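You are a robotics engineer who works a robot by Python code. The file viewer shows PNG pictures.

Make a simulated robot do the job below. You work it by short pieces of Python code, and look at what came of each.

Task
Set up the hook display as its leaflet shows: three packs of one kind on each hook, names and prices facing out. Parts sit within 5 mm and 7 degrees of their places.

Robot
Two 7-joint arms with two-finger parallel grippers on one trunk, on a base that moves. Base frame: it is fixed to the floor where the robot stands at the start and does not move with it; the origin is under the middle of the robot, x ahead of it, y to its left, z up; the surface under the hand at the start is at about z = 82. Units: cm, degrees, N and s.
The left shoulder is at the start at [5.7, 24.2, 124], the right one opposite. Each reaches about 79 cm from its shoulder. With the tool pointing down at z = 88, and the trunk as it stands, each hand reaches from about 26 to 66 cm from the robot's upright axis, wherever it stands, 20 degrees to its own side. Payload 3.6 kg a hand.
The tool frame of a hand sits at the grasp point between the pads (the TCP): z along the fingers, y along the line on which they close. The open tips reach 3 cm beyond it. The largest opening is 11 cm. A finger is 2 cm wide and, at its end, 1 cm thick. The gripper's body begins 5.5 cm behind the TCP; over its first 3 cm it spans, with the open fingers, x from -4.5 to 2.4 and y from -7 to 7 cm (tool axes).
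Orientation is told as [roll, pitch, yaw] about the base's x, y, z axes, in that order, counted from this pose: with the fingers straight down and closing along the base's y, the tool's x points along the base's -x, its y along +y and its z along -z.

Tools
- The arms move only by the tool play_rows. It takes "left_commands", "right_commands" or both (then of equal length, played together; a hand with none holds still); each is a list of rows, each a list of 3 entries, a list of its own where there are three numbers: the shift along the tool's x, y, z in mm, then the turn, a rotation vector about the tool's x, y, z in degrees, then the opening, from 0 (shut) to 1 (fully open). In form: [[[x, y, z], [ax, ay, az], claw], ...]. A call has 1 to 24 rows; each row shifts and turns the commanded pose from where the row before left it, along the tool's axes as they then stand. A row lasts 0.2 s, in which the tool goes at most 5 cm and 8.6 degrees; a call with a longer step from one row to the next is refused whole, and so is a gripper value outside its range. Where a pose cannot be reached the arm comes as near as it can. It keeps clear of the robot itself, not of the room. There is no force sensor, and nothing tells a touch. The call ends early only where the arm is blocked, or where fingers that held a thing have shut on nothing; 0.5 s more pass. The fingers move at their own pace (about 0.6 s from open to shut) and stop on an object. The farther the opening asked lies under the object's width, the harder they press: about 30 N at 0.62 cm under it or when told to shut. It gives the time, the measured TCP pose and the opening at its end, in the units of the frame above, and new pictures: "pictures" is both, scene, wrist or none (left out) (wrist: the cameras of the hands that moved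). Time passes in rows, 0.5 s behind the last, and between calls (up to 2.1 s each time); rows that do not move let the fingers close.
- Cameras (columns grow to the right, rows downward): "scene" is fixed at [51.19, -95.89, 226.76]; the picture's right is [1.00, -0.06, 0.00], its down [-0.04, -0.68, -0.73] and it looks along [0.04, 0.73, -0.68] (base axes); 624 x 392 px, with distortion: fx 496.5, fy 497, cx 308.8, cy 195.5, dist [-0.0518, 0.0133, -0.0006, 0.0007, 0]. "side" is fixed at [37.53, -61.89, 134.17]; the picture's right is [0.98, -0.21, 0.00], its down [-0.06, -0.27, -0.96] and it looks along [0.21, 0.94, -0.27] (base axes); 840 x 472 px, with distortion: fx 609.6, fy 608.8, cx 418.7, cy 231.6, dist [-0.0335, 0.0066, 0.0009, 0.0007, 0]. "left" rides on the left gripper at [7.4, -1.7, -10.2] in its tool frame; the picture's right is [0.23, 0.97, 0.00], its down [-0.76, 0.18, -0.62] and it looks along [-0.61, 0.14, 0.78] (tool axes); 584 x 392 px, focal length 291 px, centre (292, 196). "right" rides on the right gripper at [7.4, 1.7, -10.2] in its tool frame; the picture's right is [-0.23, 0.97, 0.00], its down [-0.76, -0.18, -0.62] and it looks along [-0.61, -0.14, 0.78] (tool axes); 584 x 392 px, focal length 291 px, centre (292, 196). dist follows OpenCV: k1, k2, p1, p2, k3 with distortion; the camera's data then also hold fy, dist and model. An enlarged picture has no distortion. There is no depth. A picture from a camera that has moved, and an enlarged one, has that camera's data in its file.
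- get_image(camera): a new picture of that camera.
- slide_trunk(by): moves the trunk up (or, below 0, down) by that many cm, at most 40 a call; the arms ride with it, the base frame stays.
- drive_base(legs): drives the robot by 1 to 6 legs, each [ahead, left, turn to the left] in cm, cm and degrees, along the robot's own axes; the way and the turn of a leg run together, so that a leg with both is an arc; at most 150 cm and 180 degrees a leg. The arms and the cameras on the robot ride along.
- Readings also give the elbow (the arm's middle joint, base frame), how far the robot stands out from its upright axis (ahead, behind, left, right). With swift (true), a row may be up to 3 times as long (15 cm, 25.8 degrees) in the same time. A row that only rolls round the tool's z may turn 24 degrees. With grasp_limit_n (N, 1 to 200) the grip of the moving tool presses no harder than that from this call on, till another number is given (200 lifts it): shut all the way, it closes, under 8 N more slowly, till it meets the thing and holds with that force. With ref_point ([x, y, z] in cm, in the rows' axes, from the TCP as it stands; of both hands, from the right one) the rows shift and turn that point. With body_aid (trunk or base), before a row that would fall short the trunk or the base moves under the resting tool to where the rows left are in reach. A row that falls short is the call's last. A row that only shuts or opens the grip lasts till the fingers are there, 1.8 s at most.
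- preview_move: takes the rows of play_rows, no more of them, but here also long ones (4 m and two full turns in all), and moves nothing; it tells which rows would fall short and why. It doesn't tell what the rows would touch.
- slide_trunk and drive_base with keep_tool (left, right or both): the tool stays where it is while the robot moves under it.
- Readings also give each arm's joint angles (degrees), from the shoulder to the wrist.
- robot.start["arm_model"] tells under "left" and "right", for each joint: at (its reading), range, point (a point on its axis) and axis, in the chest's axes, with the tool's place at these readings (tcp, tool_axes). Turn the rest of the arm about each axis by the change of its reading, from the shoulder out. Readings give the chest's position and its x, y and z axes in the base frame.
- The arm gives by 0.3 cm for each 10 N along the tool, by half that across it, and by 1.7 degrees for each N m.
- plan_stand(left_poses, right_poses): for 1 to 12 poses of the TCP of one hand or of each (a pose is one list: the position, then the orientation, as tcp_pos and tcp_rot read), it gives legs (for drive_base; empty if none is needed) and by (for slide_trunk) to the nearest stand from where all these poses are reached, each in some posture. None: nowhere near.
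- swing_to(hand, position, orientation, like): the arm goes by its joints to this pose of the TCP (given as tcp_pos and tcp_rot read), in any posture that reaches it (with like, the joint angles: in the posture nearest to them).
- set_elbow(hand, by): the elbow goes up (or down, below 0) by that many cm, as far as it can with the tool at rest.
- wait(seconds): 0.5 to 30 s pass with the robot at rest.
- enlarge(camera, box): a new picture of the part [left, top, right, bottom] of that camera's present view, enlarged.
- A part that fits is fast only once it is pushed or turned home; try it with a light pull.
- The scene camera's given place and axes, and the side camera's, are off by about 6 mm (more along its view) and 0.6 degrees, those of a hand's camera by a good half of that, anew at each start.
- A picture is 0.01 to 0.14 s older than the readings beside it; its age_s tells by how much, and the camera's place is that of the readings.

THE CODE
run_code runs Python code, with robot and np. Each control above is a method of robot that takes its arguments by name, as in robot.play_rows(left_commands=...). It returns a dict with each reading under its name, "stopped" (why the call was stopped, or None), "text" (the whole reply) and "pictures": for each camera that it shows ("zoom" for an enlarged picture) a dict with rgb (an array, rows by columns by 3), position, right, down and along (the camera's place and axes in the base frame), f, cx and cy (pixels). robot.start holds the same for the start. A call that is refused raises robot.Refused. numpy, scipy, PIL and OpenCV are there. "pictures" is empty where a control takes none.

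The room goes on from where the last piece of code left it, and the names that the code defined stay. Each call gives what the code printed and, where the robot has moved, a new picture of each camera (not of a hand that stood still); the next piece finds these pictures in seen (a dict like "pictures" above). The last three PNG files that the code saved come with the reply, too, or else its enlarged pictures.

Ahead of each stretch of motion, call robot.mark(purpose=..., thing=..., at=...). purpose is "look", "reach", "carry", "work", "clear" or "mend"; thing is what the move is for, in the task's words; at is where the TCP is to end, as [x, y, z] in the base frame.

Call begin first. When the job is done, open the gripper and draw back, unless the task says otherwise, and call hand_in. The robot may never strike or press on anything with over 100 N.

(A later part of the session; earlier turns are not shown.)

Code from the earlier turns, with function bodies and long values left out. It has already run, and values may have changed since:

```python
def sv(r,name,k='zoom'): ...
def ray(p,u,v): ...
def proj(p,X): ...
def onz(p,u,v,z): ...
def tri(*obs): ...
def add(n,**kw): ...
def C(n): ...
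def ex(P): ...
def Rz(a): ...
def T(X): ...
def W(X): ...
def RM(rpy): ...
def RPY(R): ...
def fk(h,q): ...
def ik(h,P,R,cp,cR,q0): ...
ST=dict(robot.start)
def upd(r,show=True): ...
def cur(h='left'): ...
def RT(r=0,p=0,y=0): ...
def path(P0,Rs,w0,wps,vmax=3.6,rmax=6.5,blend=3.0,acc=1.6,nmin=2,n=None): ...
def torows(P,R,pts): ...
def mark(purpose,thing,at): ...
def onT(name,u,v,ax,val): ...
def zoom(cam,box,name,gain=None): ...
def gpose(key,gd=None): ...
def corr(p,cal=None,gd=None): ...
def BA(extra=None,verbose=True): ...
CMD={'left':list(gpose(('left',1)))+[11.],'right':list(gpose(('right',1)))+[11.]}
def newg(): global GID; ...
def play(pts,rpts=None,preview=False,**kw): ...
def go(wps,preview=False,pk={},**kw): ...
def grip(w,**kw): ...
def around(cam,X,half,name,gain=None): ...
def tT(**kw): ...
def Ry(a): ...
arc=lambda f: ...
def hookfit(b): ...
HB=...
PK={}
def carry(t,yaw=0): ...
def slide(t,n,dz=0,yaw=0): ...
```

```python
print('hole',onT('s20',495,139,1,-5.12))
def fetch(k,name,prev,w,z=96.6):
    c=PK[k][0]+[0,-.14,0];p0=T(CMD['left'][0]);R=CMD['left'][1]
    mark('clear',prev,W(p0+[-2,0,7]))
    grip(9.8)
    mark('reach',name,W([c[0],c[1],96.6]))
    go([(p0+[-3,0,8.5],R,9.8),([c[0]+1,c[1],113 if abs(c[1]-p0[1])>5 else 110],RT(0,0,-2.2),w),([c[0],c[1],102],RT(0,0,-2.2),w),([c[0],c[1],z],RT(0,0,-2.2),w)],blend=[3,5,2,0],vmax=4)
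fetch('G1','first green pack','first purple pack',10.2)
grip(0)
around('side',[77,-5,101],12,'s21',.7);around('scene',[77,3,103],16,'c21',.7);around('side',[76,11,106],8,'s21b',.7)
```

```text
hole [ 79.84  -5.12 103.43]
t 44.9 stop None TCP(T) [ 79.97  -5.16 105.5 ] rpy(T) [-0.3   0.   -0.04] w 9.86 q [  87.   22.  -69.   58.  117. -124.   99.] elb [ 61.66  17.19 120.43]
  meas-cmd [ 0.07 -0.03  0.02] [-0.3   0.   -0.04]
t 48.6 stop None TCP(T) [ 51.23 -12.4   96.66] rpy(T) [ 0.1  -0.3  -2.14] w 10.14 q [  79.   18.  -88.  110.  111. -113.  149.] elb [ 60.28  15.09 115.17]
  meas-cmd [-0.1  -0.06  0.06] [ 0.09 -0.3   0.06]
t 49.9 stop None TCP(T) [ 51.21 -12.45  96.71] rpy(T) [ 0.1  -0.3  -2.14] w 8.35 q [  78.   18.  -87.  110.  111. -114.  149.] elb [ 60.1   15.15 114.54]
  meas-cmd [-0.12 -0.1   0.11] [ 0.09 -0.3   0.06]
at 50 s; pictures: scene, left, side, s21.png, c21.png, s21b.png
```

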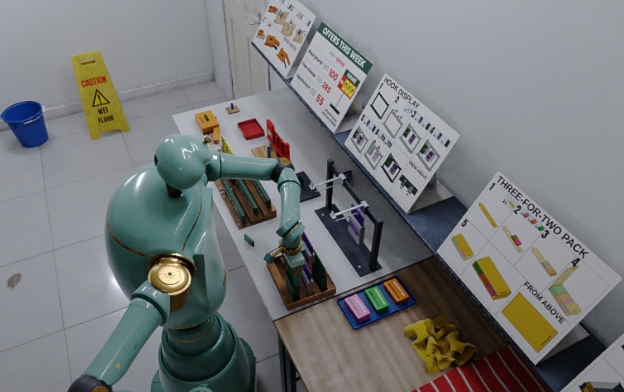

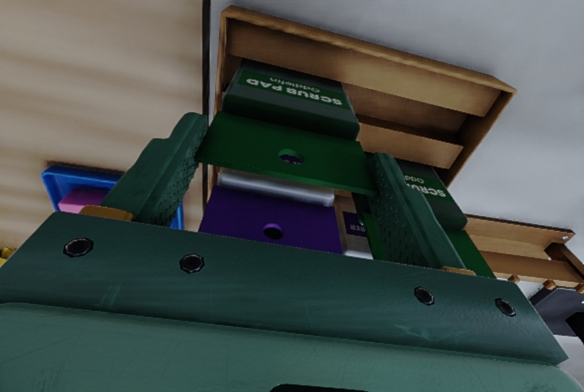

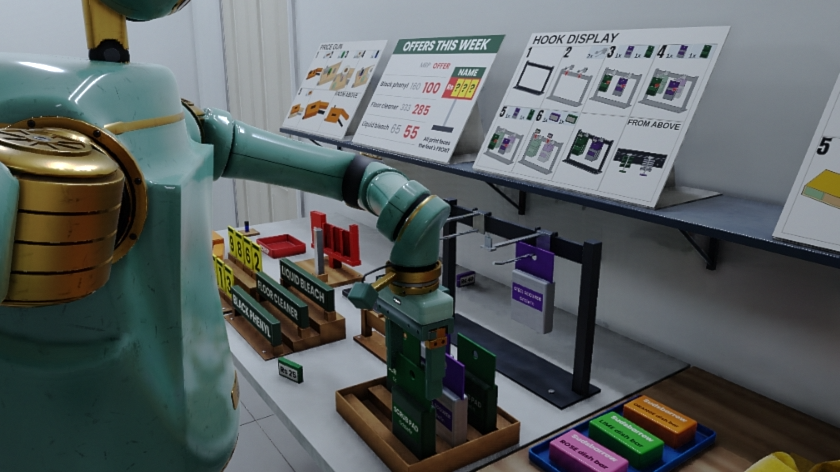

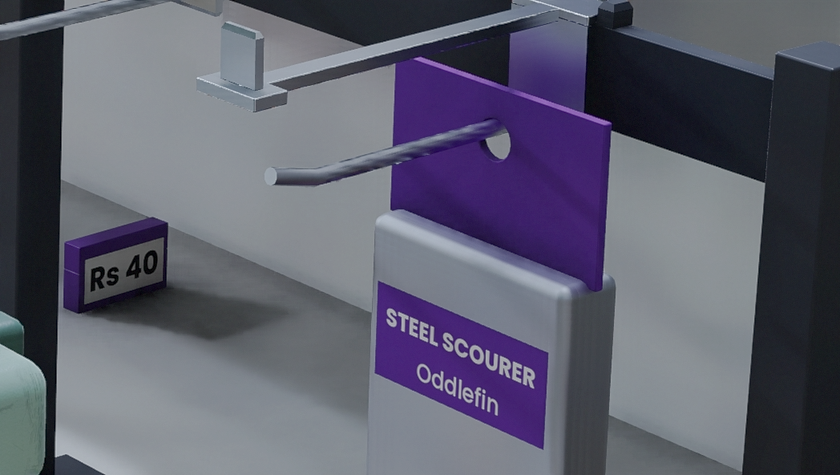

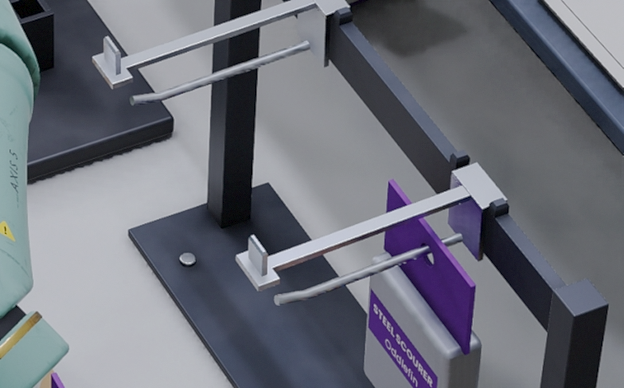

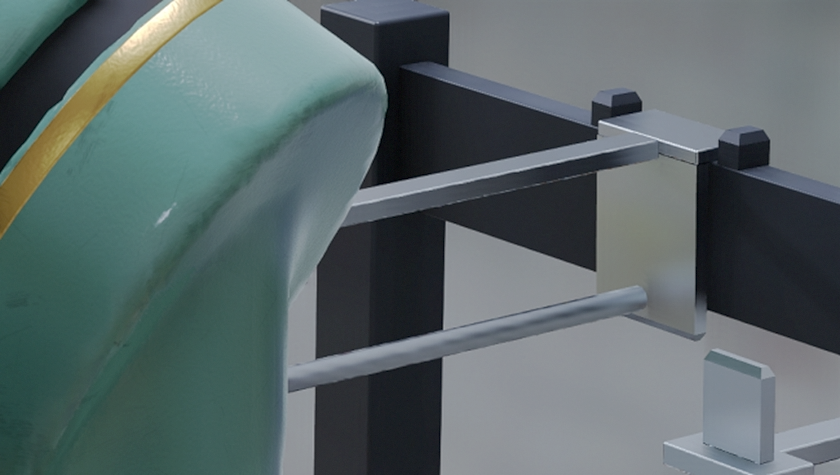

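```python
print(tT(s21=(607,124),c21=(473,286)),onT('c21',391,181,2,105.0))
mark('carry','first green pack',W([79.9,11.1,105.5]))
carry(11.1)
around('side',[73,11,104.5],8,'s22',.7);around('scene',[73,11,104.5],9,'c22',.7);zoom('left',[190,100,400,240],'l22',.8)
```

```text
(array([ 79.9 ,  -9.27, 104.99]), [0.01, 0.01]) [ 79.89  -1.01 105.  ]
t 54.3 stop None TCP(T) [ 70.32  11.   106.03] rpy(T) [-0.1  -0.1   0.06] w 8.35 q [  82.   59.  -70.  107.  128. -123.  111.] elb [ 56.93  36.5  120.58]
  meas-cmd [ 0.12 -0.1  -0.02] [-0.1  -0.1   0.06]
at 54 s; pictures: scene, left, side, s22.png, c22.png, l22.png
```

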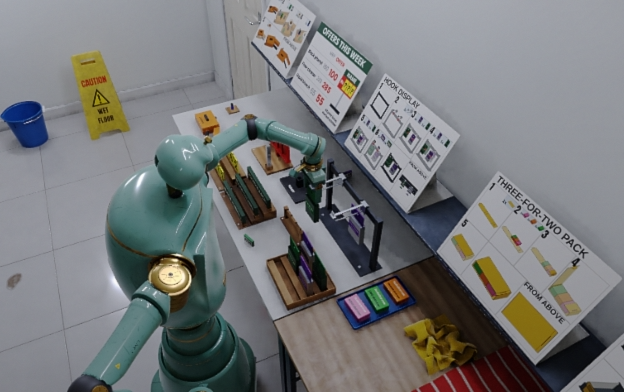

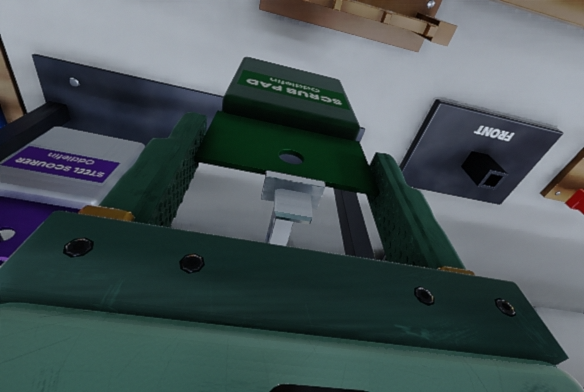

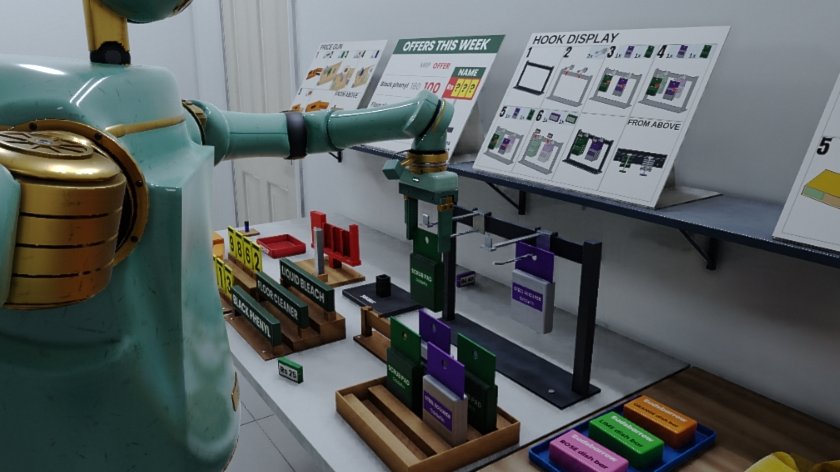

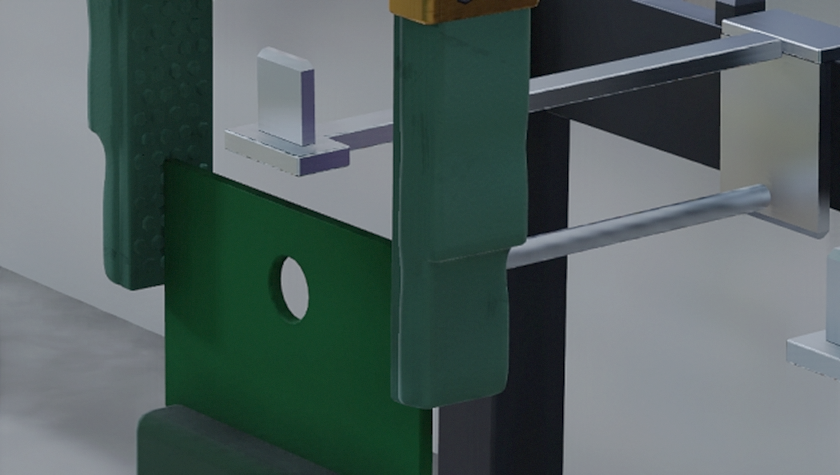

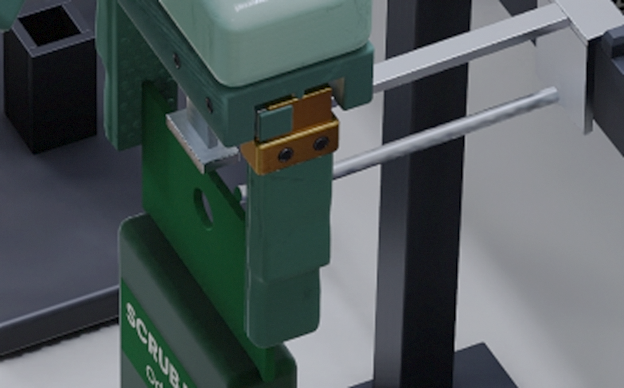

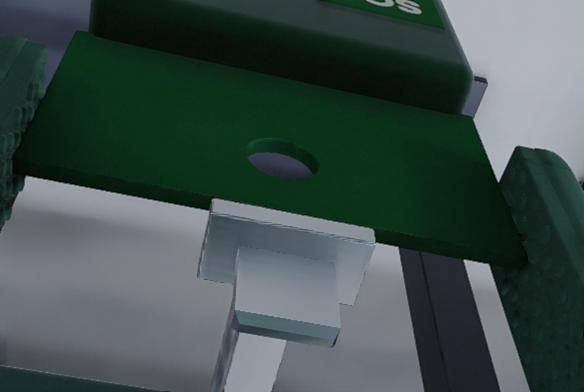

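```python
h=tT(s22=(288,290),c22=(203,209),l22=(283,159));a=tT(s22=(299,157),l22=(212,210));b=tT(s22=(225,129),l22=(375,243));print(h,a,b)
h=h[0];tl=(a[0][1]+b[0][1])/2;zl=(a[0][2]+b[0][2])/2
TL=11.1+tl-h[1];DZL=(zl-h[2])-(106.815-104.04);print(TL,DZL)
assert abs(TL-11.1)<.3 and abs(DZL)<.3
slide(TL,79.88,DZL)
around('side',[77,11,101],12,'s23',.7)
```

```text
(array([ 69.97,  10.99, 103.87]), [0.02, 0.02, 0.02]) (array([ 69.33,   9.81, 106.8 ]), [0.05, 0.05]) (array([ 69.32,  12.16, 106.82]), [0.03, 0.03])
11.09347863374393 0.16087536316180717
t 56.5 stop None TCP(T) [ 79.9   11.29 105.65] rpy(T) [-0.1  -0.1   0.06] w 8.35 q [  83.   48.  -68.   79.  123. -125.   94.] elb [ 59.94  31.18 120.14]
  meas-cmd [0.02 0.19 0.01] [-0.1  -0.1   0.06]
at 57 s; pictures: scene, left, side, s23.png
```

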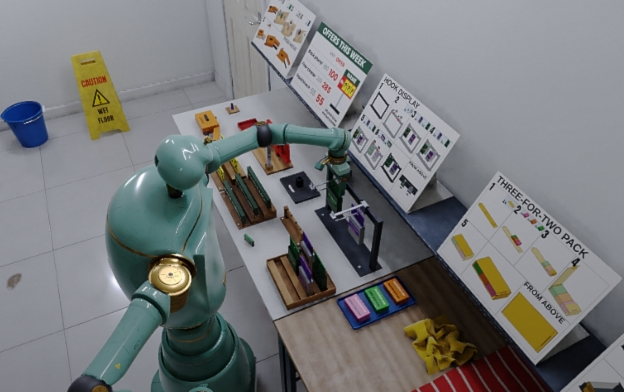

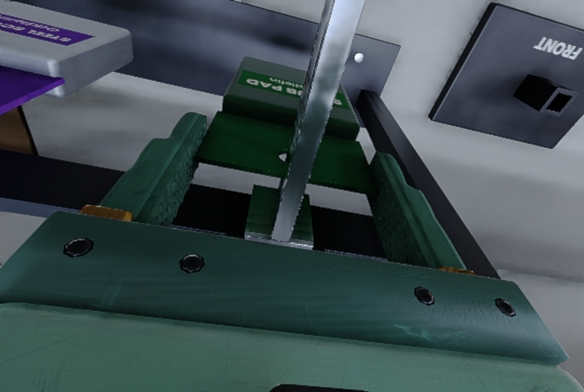

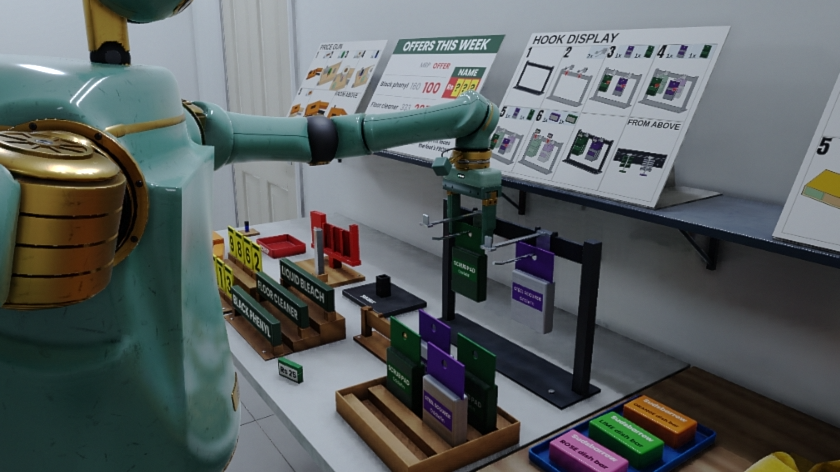

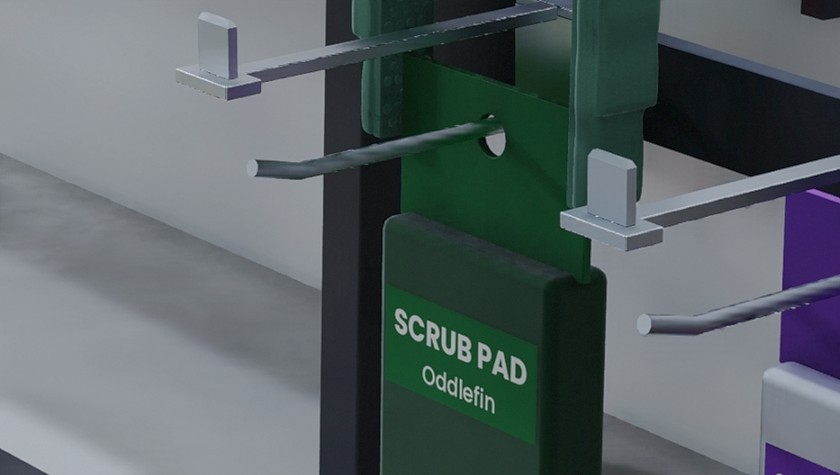

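```python
print('hole',onT('s23',491,136,1,11.05))
def fetch(k,name,prev,w,z=96.6):
    c=PK[k][0]+[0,-.14,0];p0=T(CMD['left'][0]);R=CMD['left'][1]
    mark('clear',prev,W(p0+[-2,0,7]))
    grip(9.8)
    mark('reach',name,W([c[0],c[1],96.6]))
    go([([p0[0]-1.5,p0[1],115],R,9.8),([c[0]+.5,c[1],114],RT(0,0,-2.2),w),([c[0],c[1],103],RT(0,0,-2.2),w),([c[0],c[1],z],RT(0,0,-2.2),w)],blend=[3,6,2,0],vmax=4,acc=1.3)
fetch('P2','second purple pack','first green pack',9.3)
grip(0)
zoom('left',[190,100,400,240],'l24',.8);around('scene',[77,3,103],16,'c24',.7)
```

```text
hole [ 79.67  11.05 103.5 ]
t 57.1 stop None TCP(T) [ 79.93  11.26 105.7 ] rpy(T) [-0.1  -0.1   0.06] w 9.83 q [  83.   48.  -68.   79.  123. -125.   94.] elb [ 59.36  31.36 120.12]
  meas-cmd [0.05 0.17 0.06] [-0.1  -0.1   0.06]
t 61.5 stop None TCP(T) [ 56.6  -12.64  96.52] rpy(T) [ 0.    0.2  -1.94] w 9.24 q [  78.   20.  -85.  102.  111. -113.  138.] elb [ 60.5   16.28 115.23]
  meas-cmd [ 0.11 -0.06 -0.08] [0.01 0.2  0.26]
t 62.3 stop None TCP(T) [ 56.54 -12.63  96.66] rpy(T) [-0.1   0.1  -2.34] w 8.33 q [  79.   20.  -85.  102.  111. -113.  138.] elb [ 60.5   16.28 115.23]
  meas-cmd [ 0.05 -0.04  0.06] [-0.1   0.1  -0.14]
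at 62 s; pictures: scene, left, side, l24.png, c24.png
```

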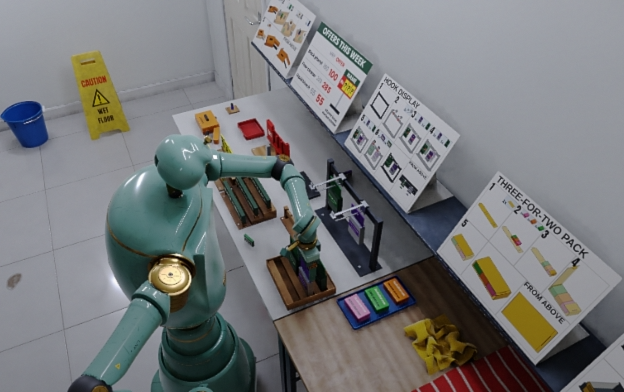

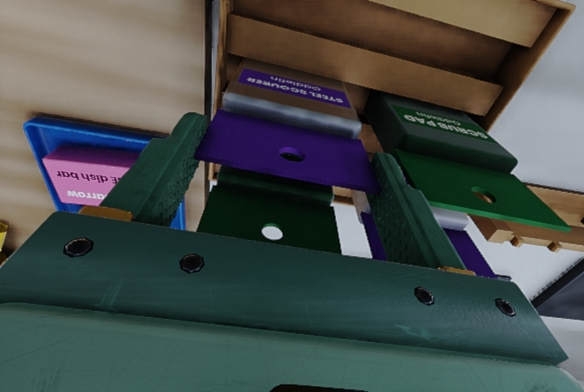

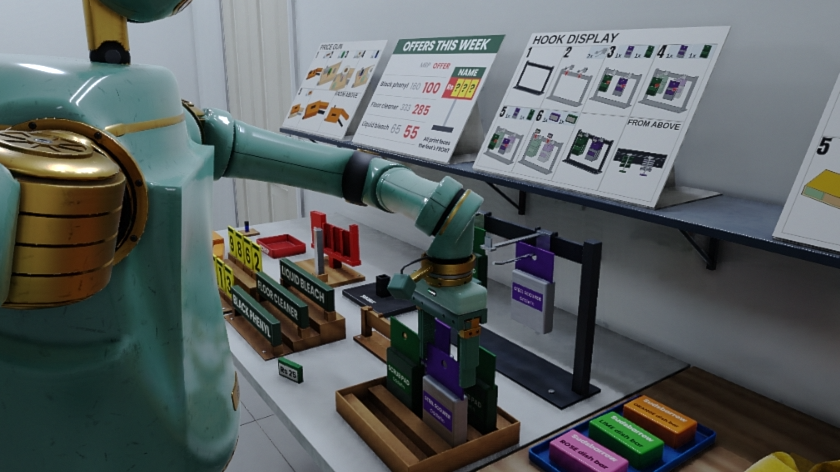

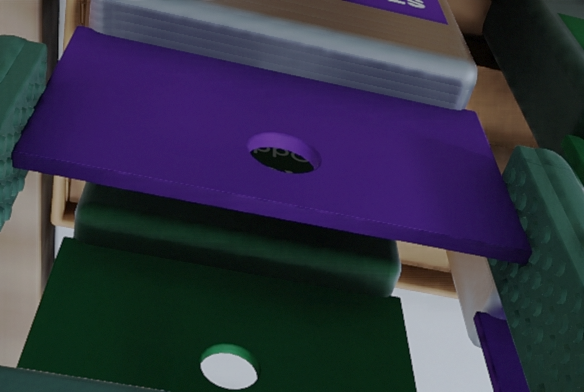

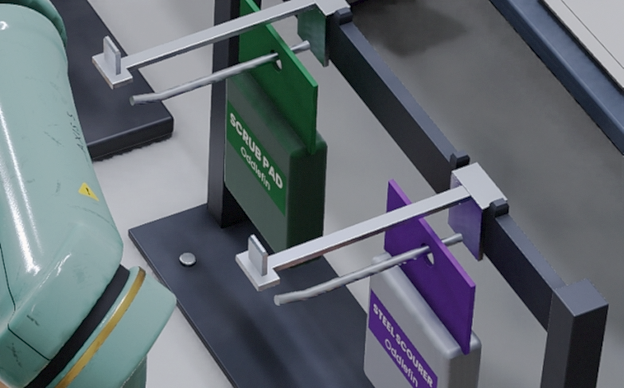

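```python
print('green card',onT('c24',315,84,2,105.0))
mark('carry','second purple pack',W([77.2,-5.13,105.5]))
carry(-5.13)
around('side',[73,-5,104.5],8,'s25',.7);zoom('left',[190,100,400,240],'l25',.8)
```

```text
green card [ 79.88   7.11 105.  ]
t 65.6 stop None TCP(T) [ 70.22  -5.18 106.01] rpy(T) [ 0.2   0.1  -0.14] w 8.33 q [  88.   32.  -77.   89.  126. -123.  121.] elb [ 61.73  22.11 120.91]
  meas-cmd [ 0.02 -0.05 -0.04] [ 0.2   0.1  -0.14]
at 66 s; pictures: scene, left, side, s25.png, l25.png
```

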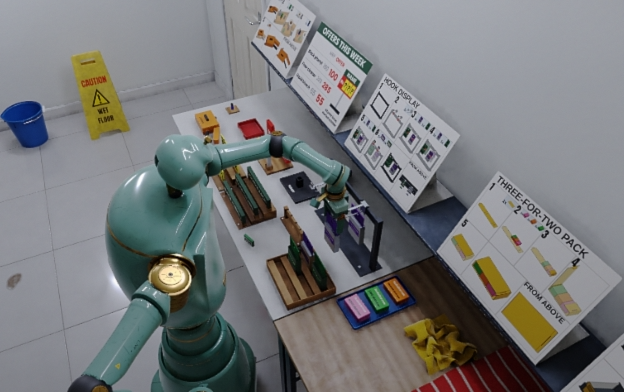

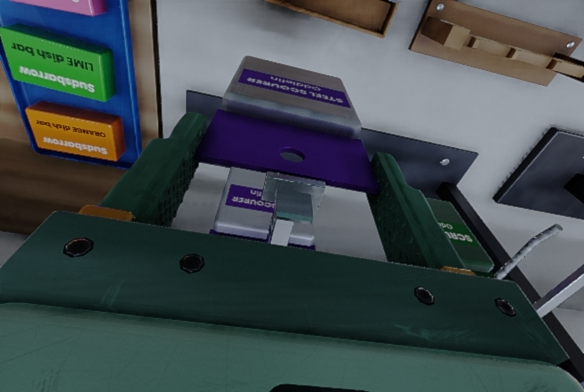

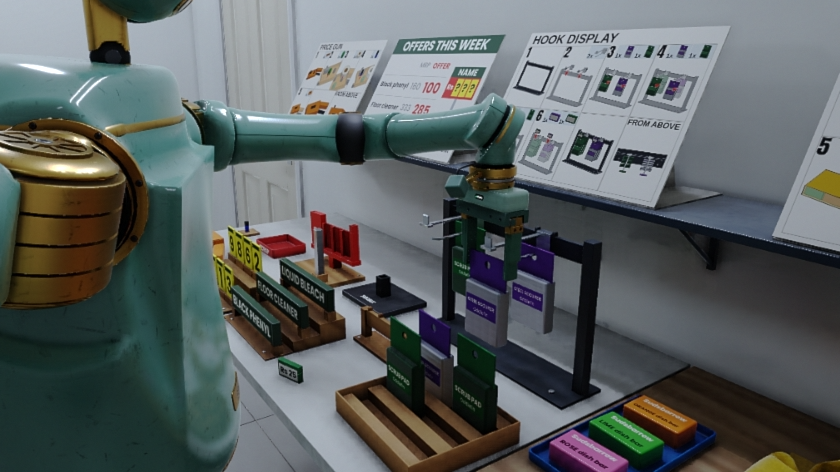

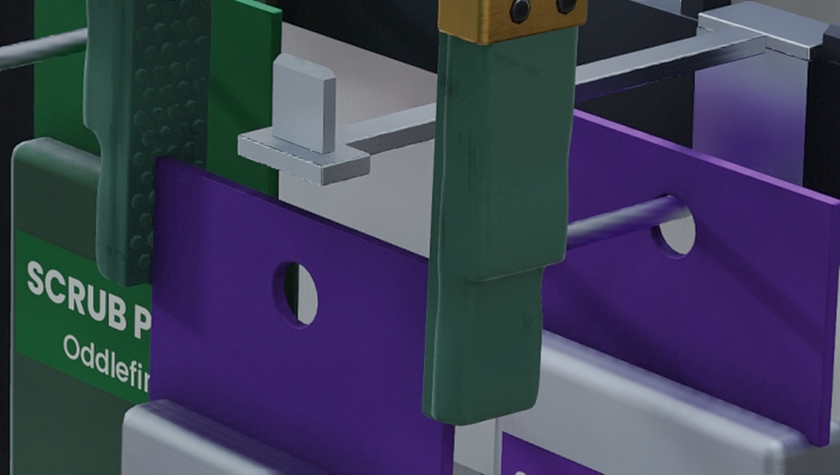

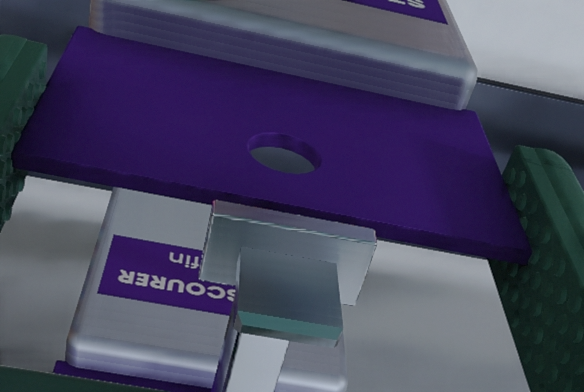

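```python
def thread(s,l,hole,pr,pl,ntarget):
    h=tT(**{s:hole[0],l:hole[1]});a=tT(**{s:pr[0],l:pr[1]});b=tT(**{s:pl[0],l:pl[1]});print(h,a,b)
    h=h[0];m=(a[0]+b[0])/2;p0=T(CMD['left'][0])
    t=p0[1]+m[1]-h[1];dz=(m[2]-h[2])-(106.815-104.04);dn=(70.03-69.42)-(h[0]-m[0])+(69.42-69.40);print(t,dz,dn)
    assert abs(t-p0[1])<.35 and abs(dz)<.35 and abs(dn)<.4
    slide(t,ntarget+dn,dz-.02)
thread('s25','l25',[(295,295),(284,153)],[(320,168),(214,212)],[(238,135),(376,244)],77.12)
around('side',[77,-5,101],12,'s26',.7)
```

```text
(array([ 69.92,  -5.18, 103.91]), [0.02, 0.02]) (array([ 69.42,  -6.31, 106.79]), [0.02, 0.02]) (array([ 69.43,  -3.97, 106.82]), [0.02, 0.02])
-5.090573580921394 0.11678933623714727 0.13235604574481385
t 67.6 stop None TCP(T) [ 77.42  -5.02 105.49] rpy(T) [ 0.   -0.2   0.26] w 8.33 q [  87.   26.  -72.   68.  120. -124.  106.] elb [ 61.9   19.07 120.29]
  meas-cmd [ 0.17  0.07 -0.02] [ 0.   -0.2   0.26]
at 68 s; pictures: scene, left, side, s26.png
```

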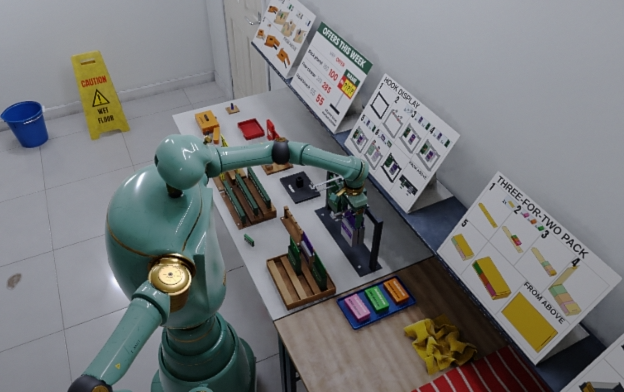

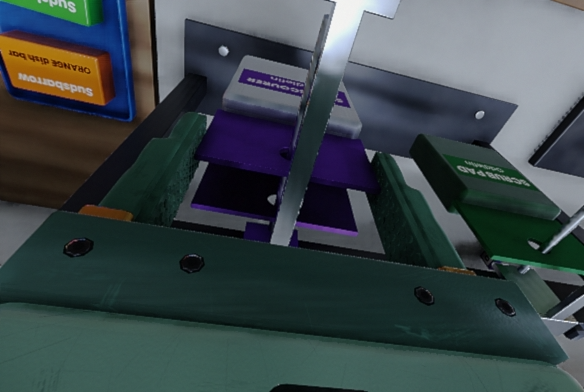

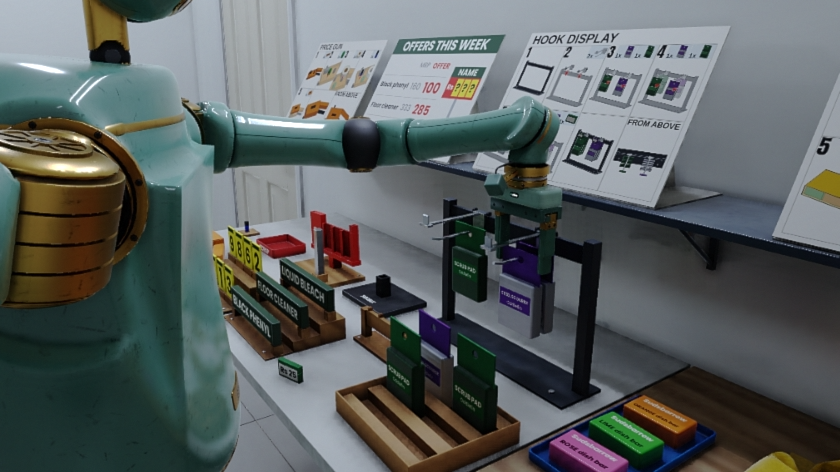

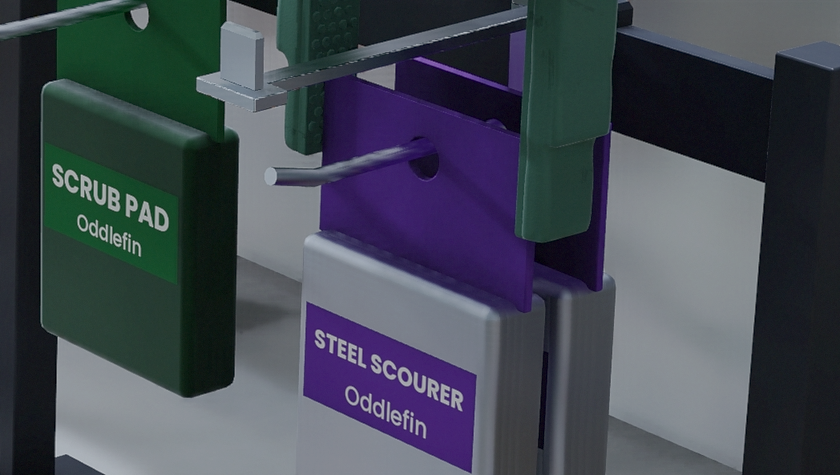

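```python
print('hole',onT('s26',423,158,1,-5.12))
fetch('G2','second green pack','second purple pack',10.2)
grip(0)
assert 8.1<ST['left_width']<8.5
around('scene',[77,3,103],16,'c27',.7)
mark('carry','second green pack',W([77.2,11.09,105.5]))
carry(11.09)
around('side',[73,11,104.5],8,'s28',.7);zoom('left',[190,100,400,240],'l28',.8)
```

```text
hole [ 76.99  -5.12 103.39]
t 68.4 stop None TCP(T) [ 77.42  -5.02 105.63] rpy(T) [ 0.   -0.2   0.26] w 9.83 q [  87.   26.  -72.   68.  120. -124.  106.] elb [ 61.84  19.1  120.48]
  meas-cmd [0.17 0.07 0.12] [ 0.   -0.2   0.26]
t 72.1 stop None TCP(T) [57.01 -2.11 96.57] rpy(T) [-0.1   0.   -1.94] w 10.14 q [  75.   39.  -83.  120.  110. -113.  136.] elb [ 59.93  27.05 115.01]
  meas-cmd [ 0.08  0.05 -0.03] [-0.1   0.    0.26]
t 73.2 stop None TCP(T) [57.02 -2.18 96.44] rpy(T) [-0.1   0.   -1.94] w 8.35 q [  76.   39.  -83.  119.  110. -113.  136.] elb [ 59.76  26.81 115.08]
  meas-cmd [ 0.1  -0.02 -0.16] [-0.1   0.    0.26]
t 76.9 stop None TCP(T) [ 70.16  10.96 106.01] rpy(T) [-0.2  -0.2  -0.24] w 8.35 q [  84.   60.  -73.  107.  128. -122.  110.] elb [ 56.79  36.32 120.83]
  meas-cmd [-0.04 -0.13 -0.04] [-0.2  -0.2  -0.24]
at 77 s; pictures: scene, left, side, c27.png, s28.png, l28.png
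```

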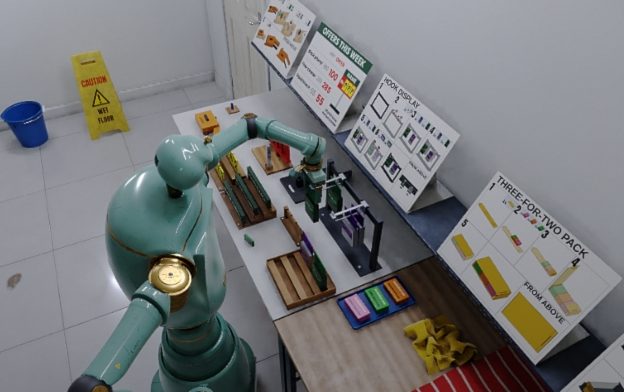

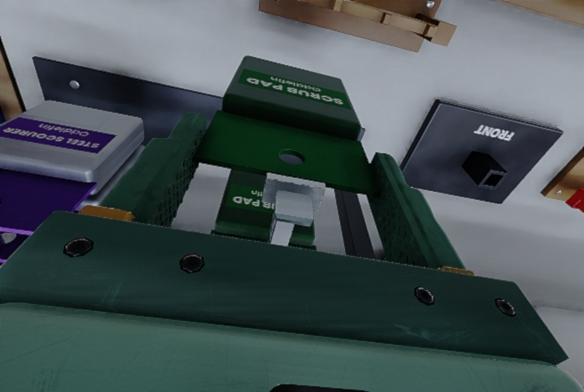

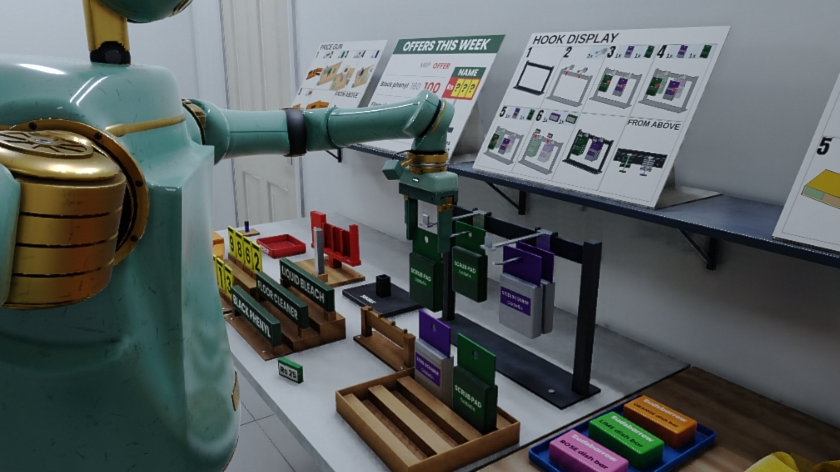

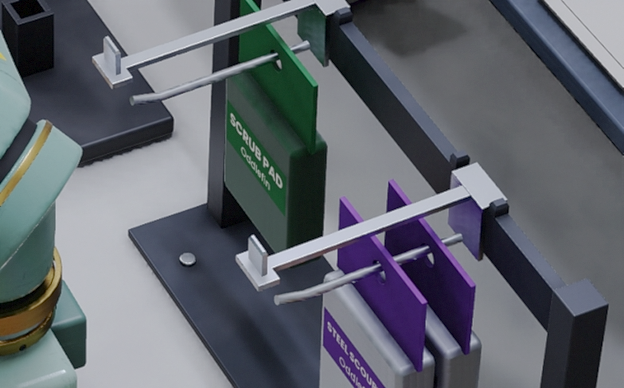

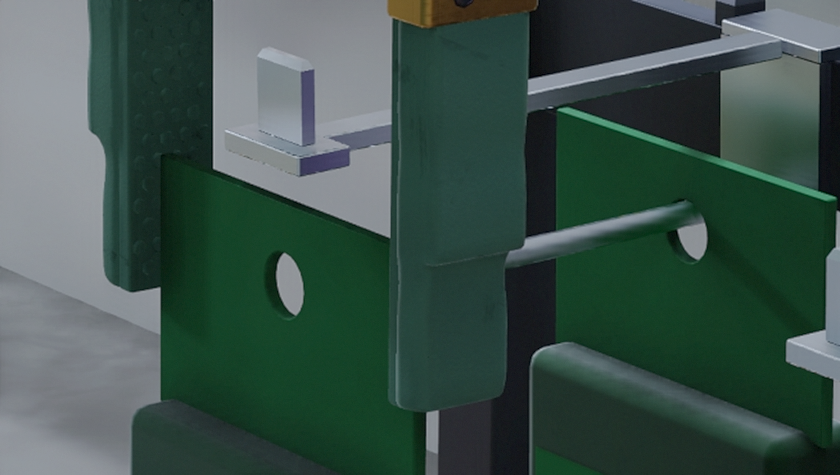

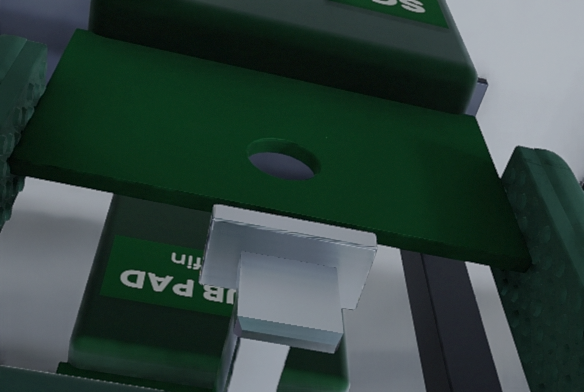

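```python
print('purple2',onT('c27',342,197,2,104.95),onT('c27',425,302,2,104.95))
thread('s28','l28',[(284,286),(284,159)],[(299,157),(214,217)],[(225,129),(377,248)],77.08)
around('side',[77,11,101],12,'s29',.7)
```

```text
purple2 [ 77.1   -0.92 104.95] [ 77.23  -9.17 104.95]
(array([ 69.96,  11.01, 103.96]), [0.05, 0.05]) (array([ 69.45,   9.88, 106.81]), [0.03, 0.03]) (array([ 69.45,  12.24, 106.82]), [0.04, 0.04])
11.140962591918765 0.0738488044736414 0.1233823485786445
t 78.7 stop None TCP(T) [ 77.21  11.18 105.41] rpy(T) [-0.1   0.    0.16] w 8.35 q [  84.   52.  -71.   88.  125. -123.   98.] elb [ 59.02  33.26 120.33]
  meas-cmd [ 0.    0.04 -0.05] [-0.1  -0.    0.16]
at 79 s; pictures: scene, left, side, s29.png
```

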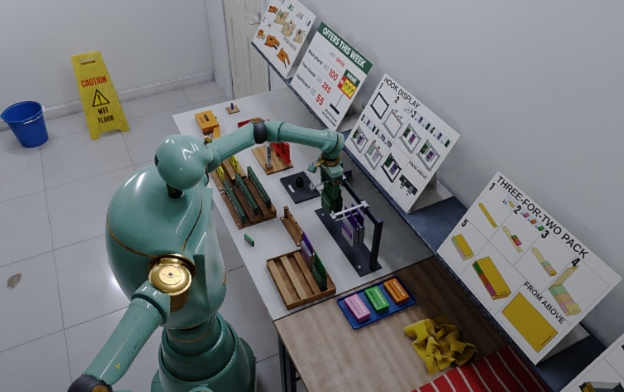

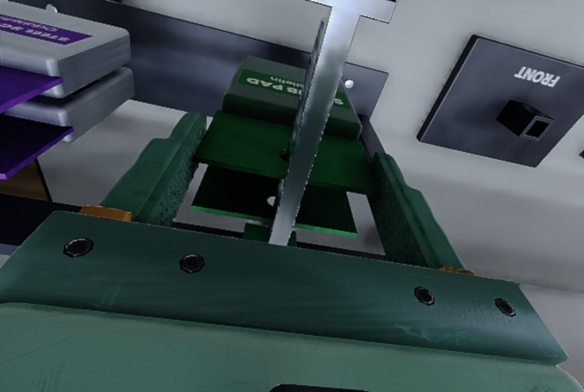

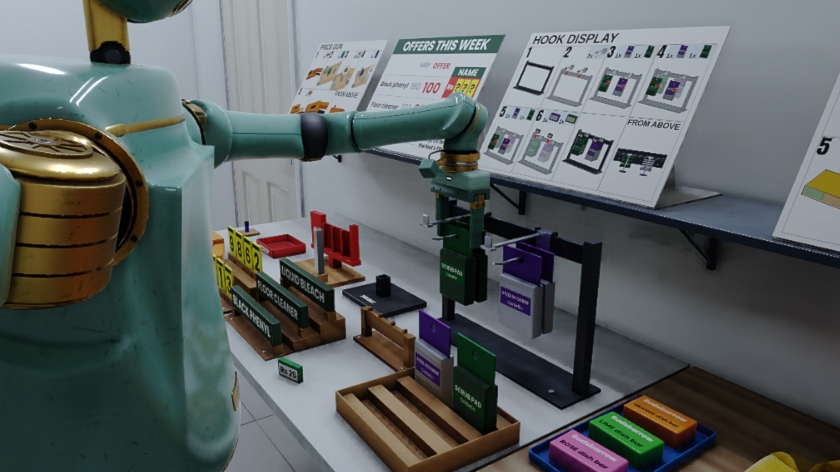

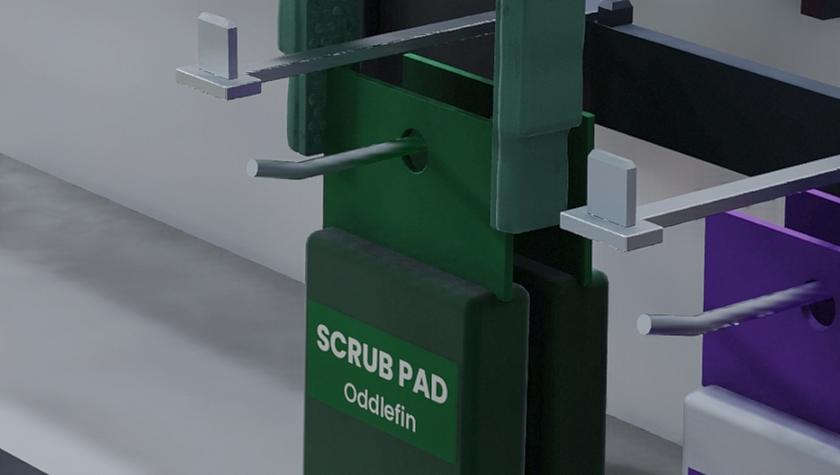

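```python
print('hole',onT('s29',414,151,1,11.07))
fetch('P3','third purple pack','second green pack',9.3)
grip(0)
assert 8.1<ST['left_width']<8.5
mark('carry','third purple pack',W([74.45,-5.1,105.4]))
p0=T(CMD['left'][0])
go([([p0[0],p0[1],106.1],CMD['left'][1],0),([67.3,-5.1,106.1],RT(),0),([70.2,-5.1,106.05],RT(),0)],blend=[3,1.5,0],vmax=3)
around('side',[73,-5,104.5],8,'s30',.7);zoom('left',[190,100,400,240],'l30',.8)
```

```text
hole [ 76.86  11.07 103.5 ]
t 79.3 stop None TCP(T) [ 77.22  11.18 105.37] rpy(T) [-0.1   0.    0.16] w 9.85 q [  84.   52.  -71.   88.  124. -122.   98.] elb [ 58.83  33.27 120.36]
  meas-cmd [ 0.02  0.03 -0.09] [-0.1  -0.    0.16]
t 83.0 stop None TCP(T) [62.13 -2.28 96.59] rpy(T) [-0.    0.1  -2.04] w 9.24 q [  76.   39.  -81.  109.  111. -112.  126.] elb [ 60.12  26.28 115.79]
  meas-cmd [ 0.03  0.12 -0.01] [0.   0.1  0.16]
t 83.8 stop None TCP(T) [62.18 -2.37 96.63] rpy(T) [-0.    0.1  -2.04] w 8.33 q [  76.   39.  -81.  109.  111. -112.  126.] elb [ 60.12  26.28 115.79]
  meas-cmd [0.08 0.02 0.03] [0.   0.1  0.16]
t 85.9 stop None TCP(T) [ 70.32  -5.16 106.1 ] rpy(T) [0.1  0.1  0.16] w 8.33 q [  89.   32.  -79.   89.  126. -121.  120.] elb [ 61.95  22.47 121.74]
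  meas-cmd [ 0.12 -0.06  0.05] [0.1  0.1  0.16]
at 86 s; pictures: scene, left, side, s30.png, l30.png
```

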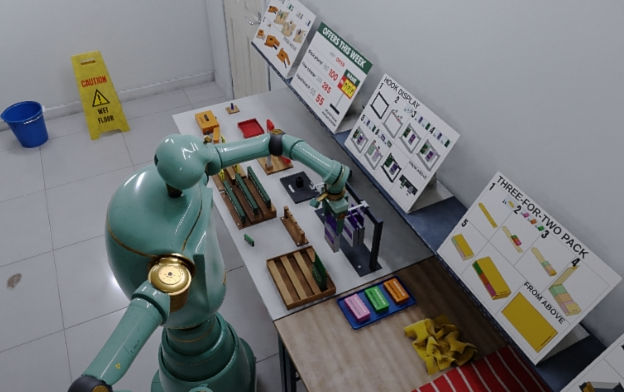

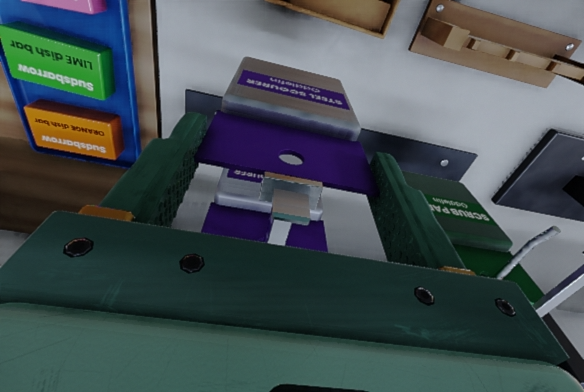

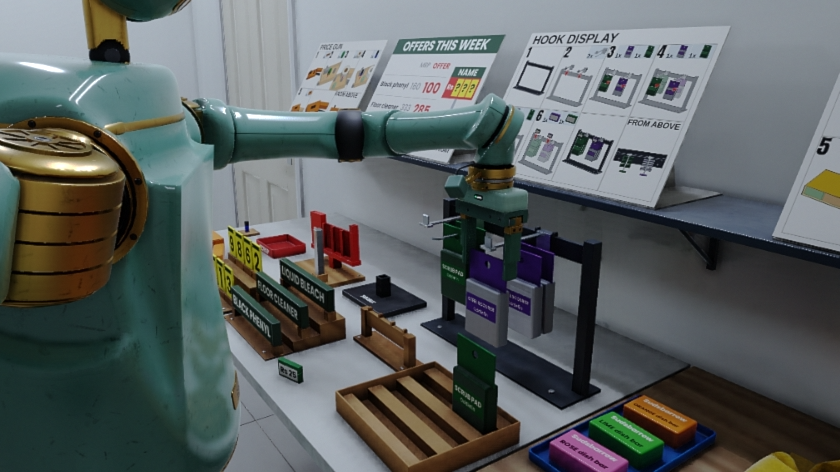

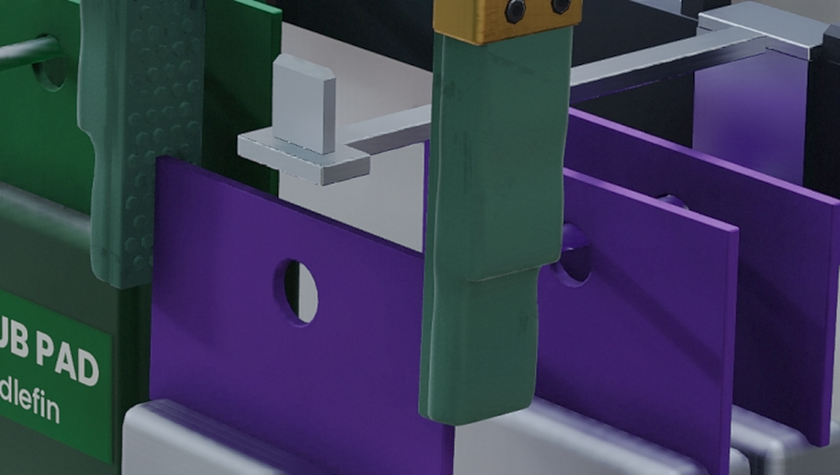

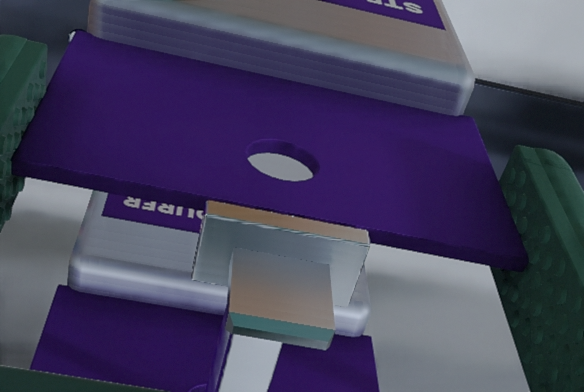

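```python
thread('s30','l30',[(296,292),(283,159.5)],[(320,168),(206,213)],[(238,135),(369,245)],74.35)
around('side',[77,-5,101],12,'s31',.7)
```

```text
(array([ 69.98,  -5.13, 103.94]), [0.02, 0.02]) (array([ 69.38,  -6.36, 106.81]), [0.03, 0.03]) (array([ 69.38,  -4.03, 106.84]), [0.02, 0.02])
-5.165856663233598 0.10951567501153647 0.029552647438265467
t 87.6 stop None TCP(T) [ 74.45  -5.1  105.47] rpy(T) [0.1  0.   0.16] w 8.33 q [  88.   29.  -76.   78.  123. -122.  112.] elb [ 61.75  20.62 120.57]
  meas-cmd [0.07 0.06 0.05] [0.1  0.   0.16]
at 88 s; pictures: scene, left, side, s31.png
```

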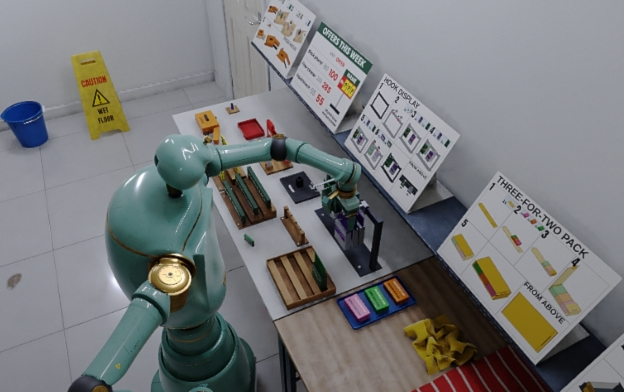

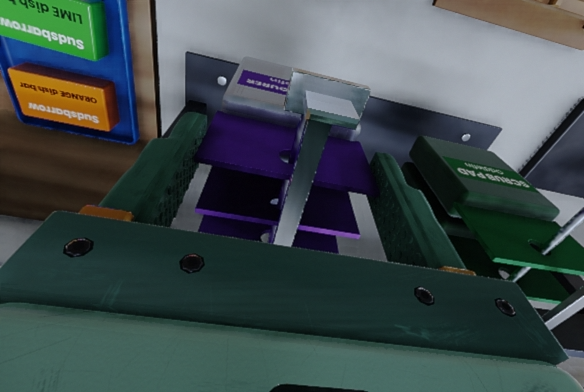

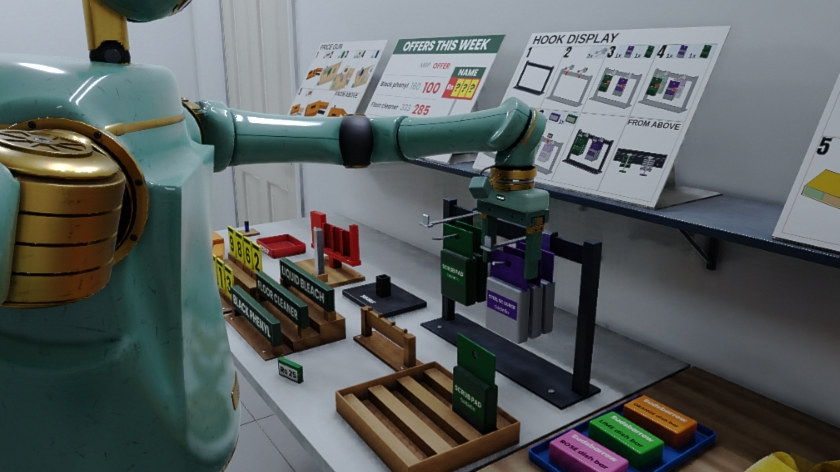

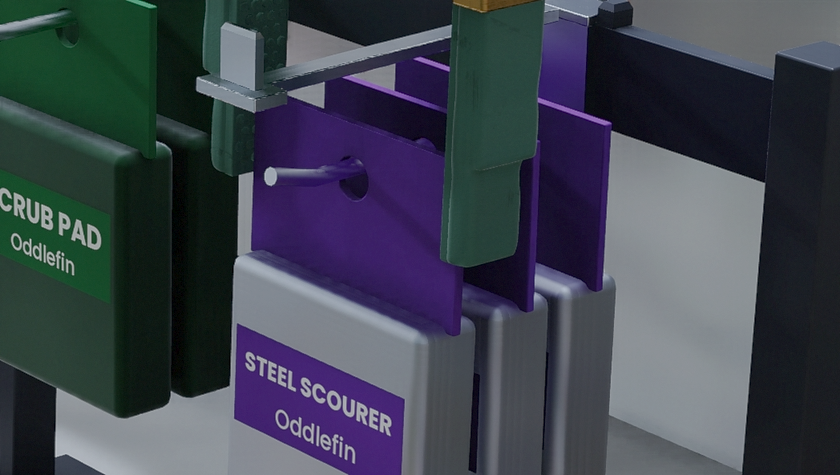

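```python
print('hole',onT('s31',353,179,1,-5.12))
c=PK['G3'][0]+[0,-.14,0];p0=T(CMD['left'][0])
mark('clear','third purple pack',W([66,-5.2,108]))
grip(9.8)
mark('reach','third green pack',W([c[0],c[1],96.6]))
go([([71.5,p0[1],108],RT(),10.2),([64.5,-5.5,108],RT(),10.2),([c[0],c[1],104],RT(0,0,-2.2),10.2),([c[0],c[1],96.6],RT(0,0,-2.2),10.2)],blend=[2,3,3,0],vmax=3.2,acc=1.3)
grip(0)
assert 8.1<ST['left_width']<8.5
mark('carry','third green pack',W([74.45,11.1,105.4]))
go([([c[0],c[1],107],CMD['left'][1],0),([63,3,107.3],RT(),0),([65,11.1,106.2],RT(),0),([70.2,11.1,106.05],RT(),0)],blend=[4,3,2.5,0],vmax=3.4)
around('side',[73,11,104.5],8,'s32',.7);zoom('left',[190,100,400,240],'l32',.8)
```

```text
hole [ 74.3   -5.12 103.27]
t 88.2 stop None TCP(T) [ 74.43  -5.1  105.47] rpy(T) [0.1  0.   0.16] w 9.87 q [  88.   29.  -76.   78.  123. -122.  112.] elb [ 61.75  20.62 120.57]
  meas-cmd [0.05 0.06 0.05] [0.1  0.   0.16]
t 91.2 stop None TCP(T) [ 61.69 -12.6   96.49] rpy(T) [ 0.    0.1  -1.94] w 10.13 q [  78.   20.  -82.   92.  110. -113.  128.] elb [ 60.55  16.12 115.12]
  meas-cmd [-0.03  0.15 -0.11] [0.   0.1  0.26]
t 92.3 stop None TCP(T) [ 61.74 -12.61  96.49] rpy(T) [ 0.1   0.1  -1.94] w 8.32 q [  78.   20.  -82.   92.  111. -113.  128.] elb [ 60.62  16.25 115.25]
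  meas-cmd [ 0.02  0.14 -0.11] [0.1  0.1  0.26]
t 95.5 stop None TCP(T) [ 70.26  11.3  105.85] rpy(T) [-0.1   0.2  -0.04] w 8.32 q [  86.   60.  -75.  106.  128. -120.  109.] elb [ 57.    36.85 121.6 ]
  meas-cmd [ 0.06  0.2  -0.2 ] [-0.1   0.2  -0.04]
at 96 s; pictures: scene, left, side, s32.png, l32.png
```

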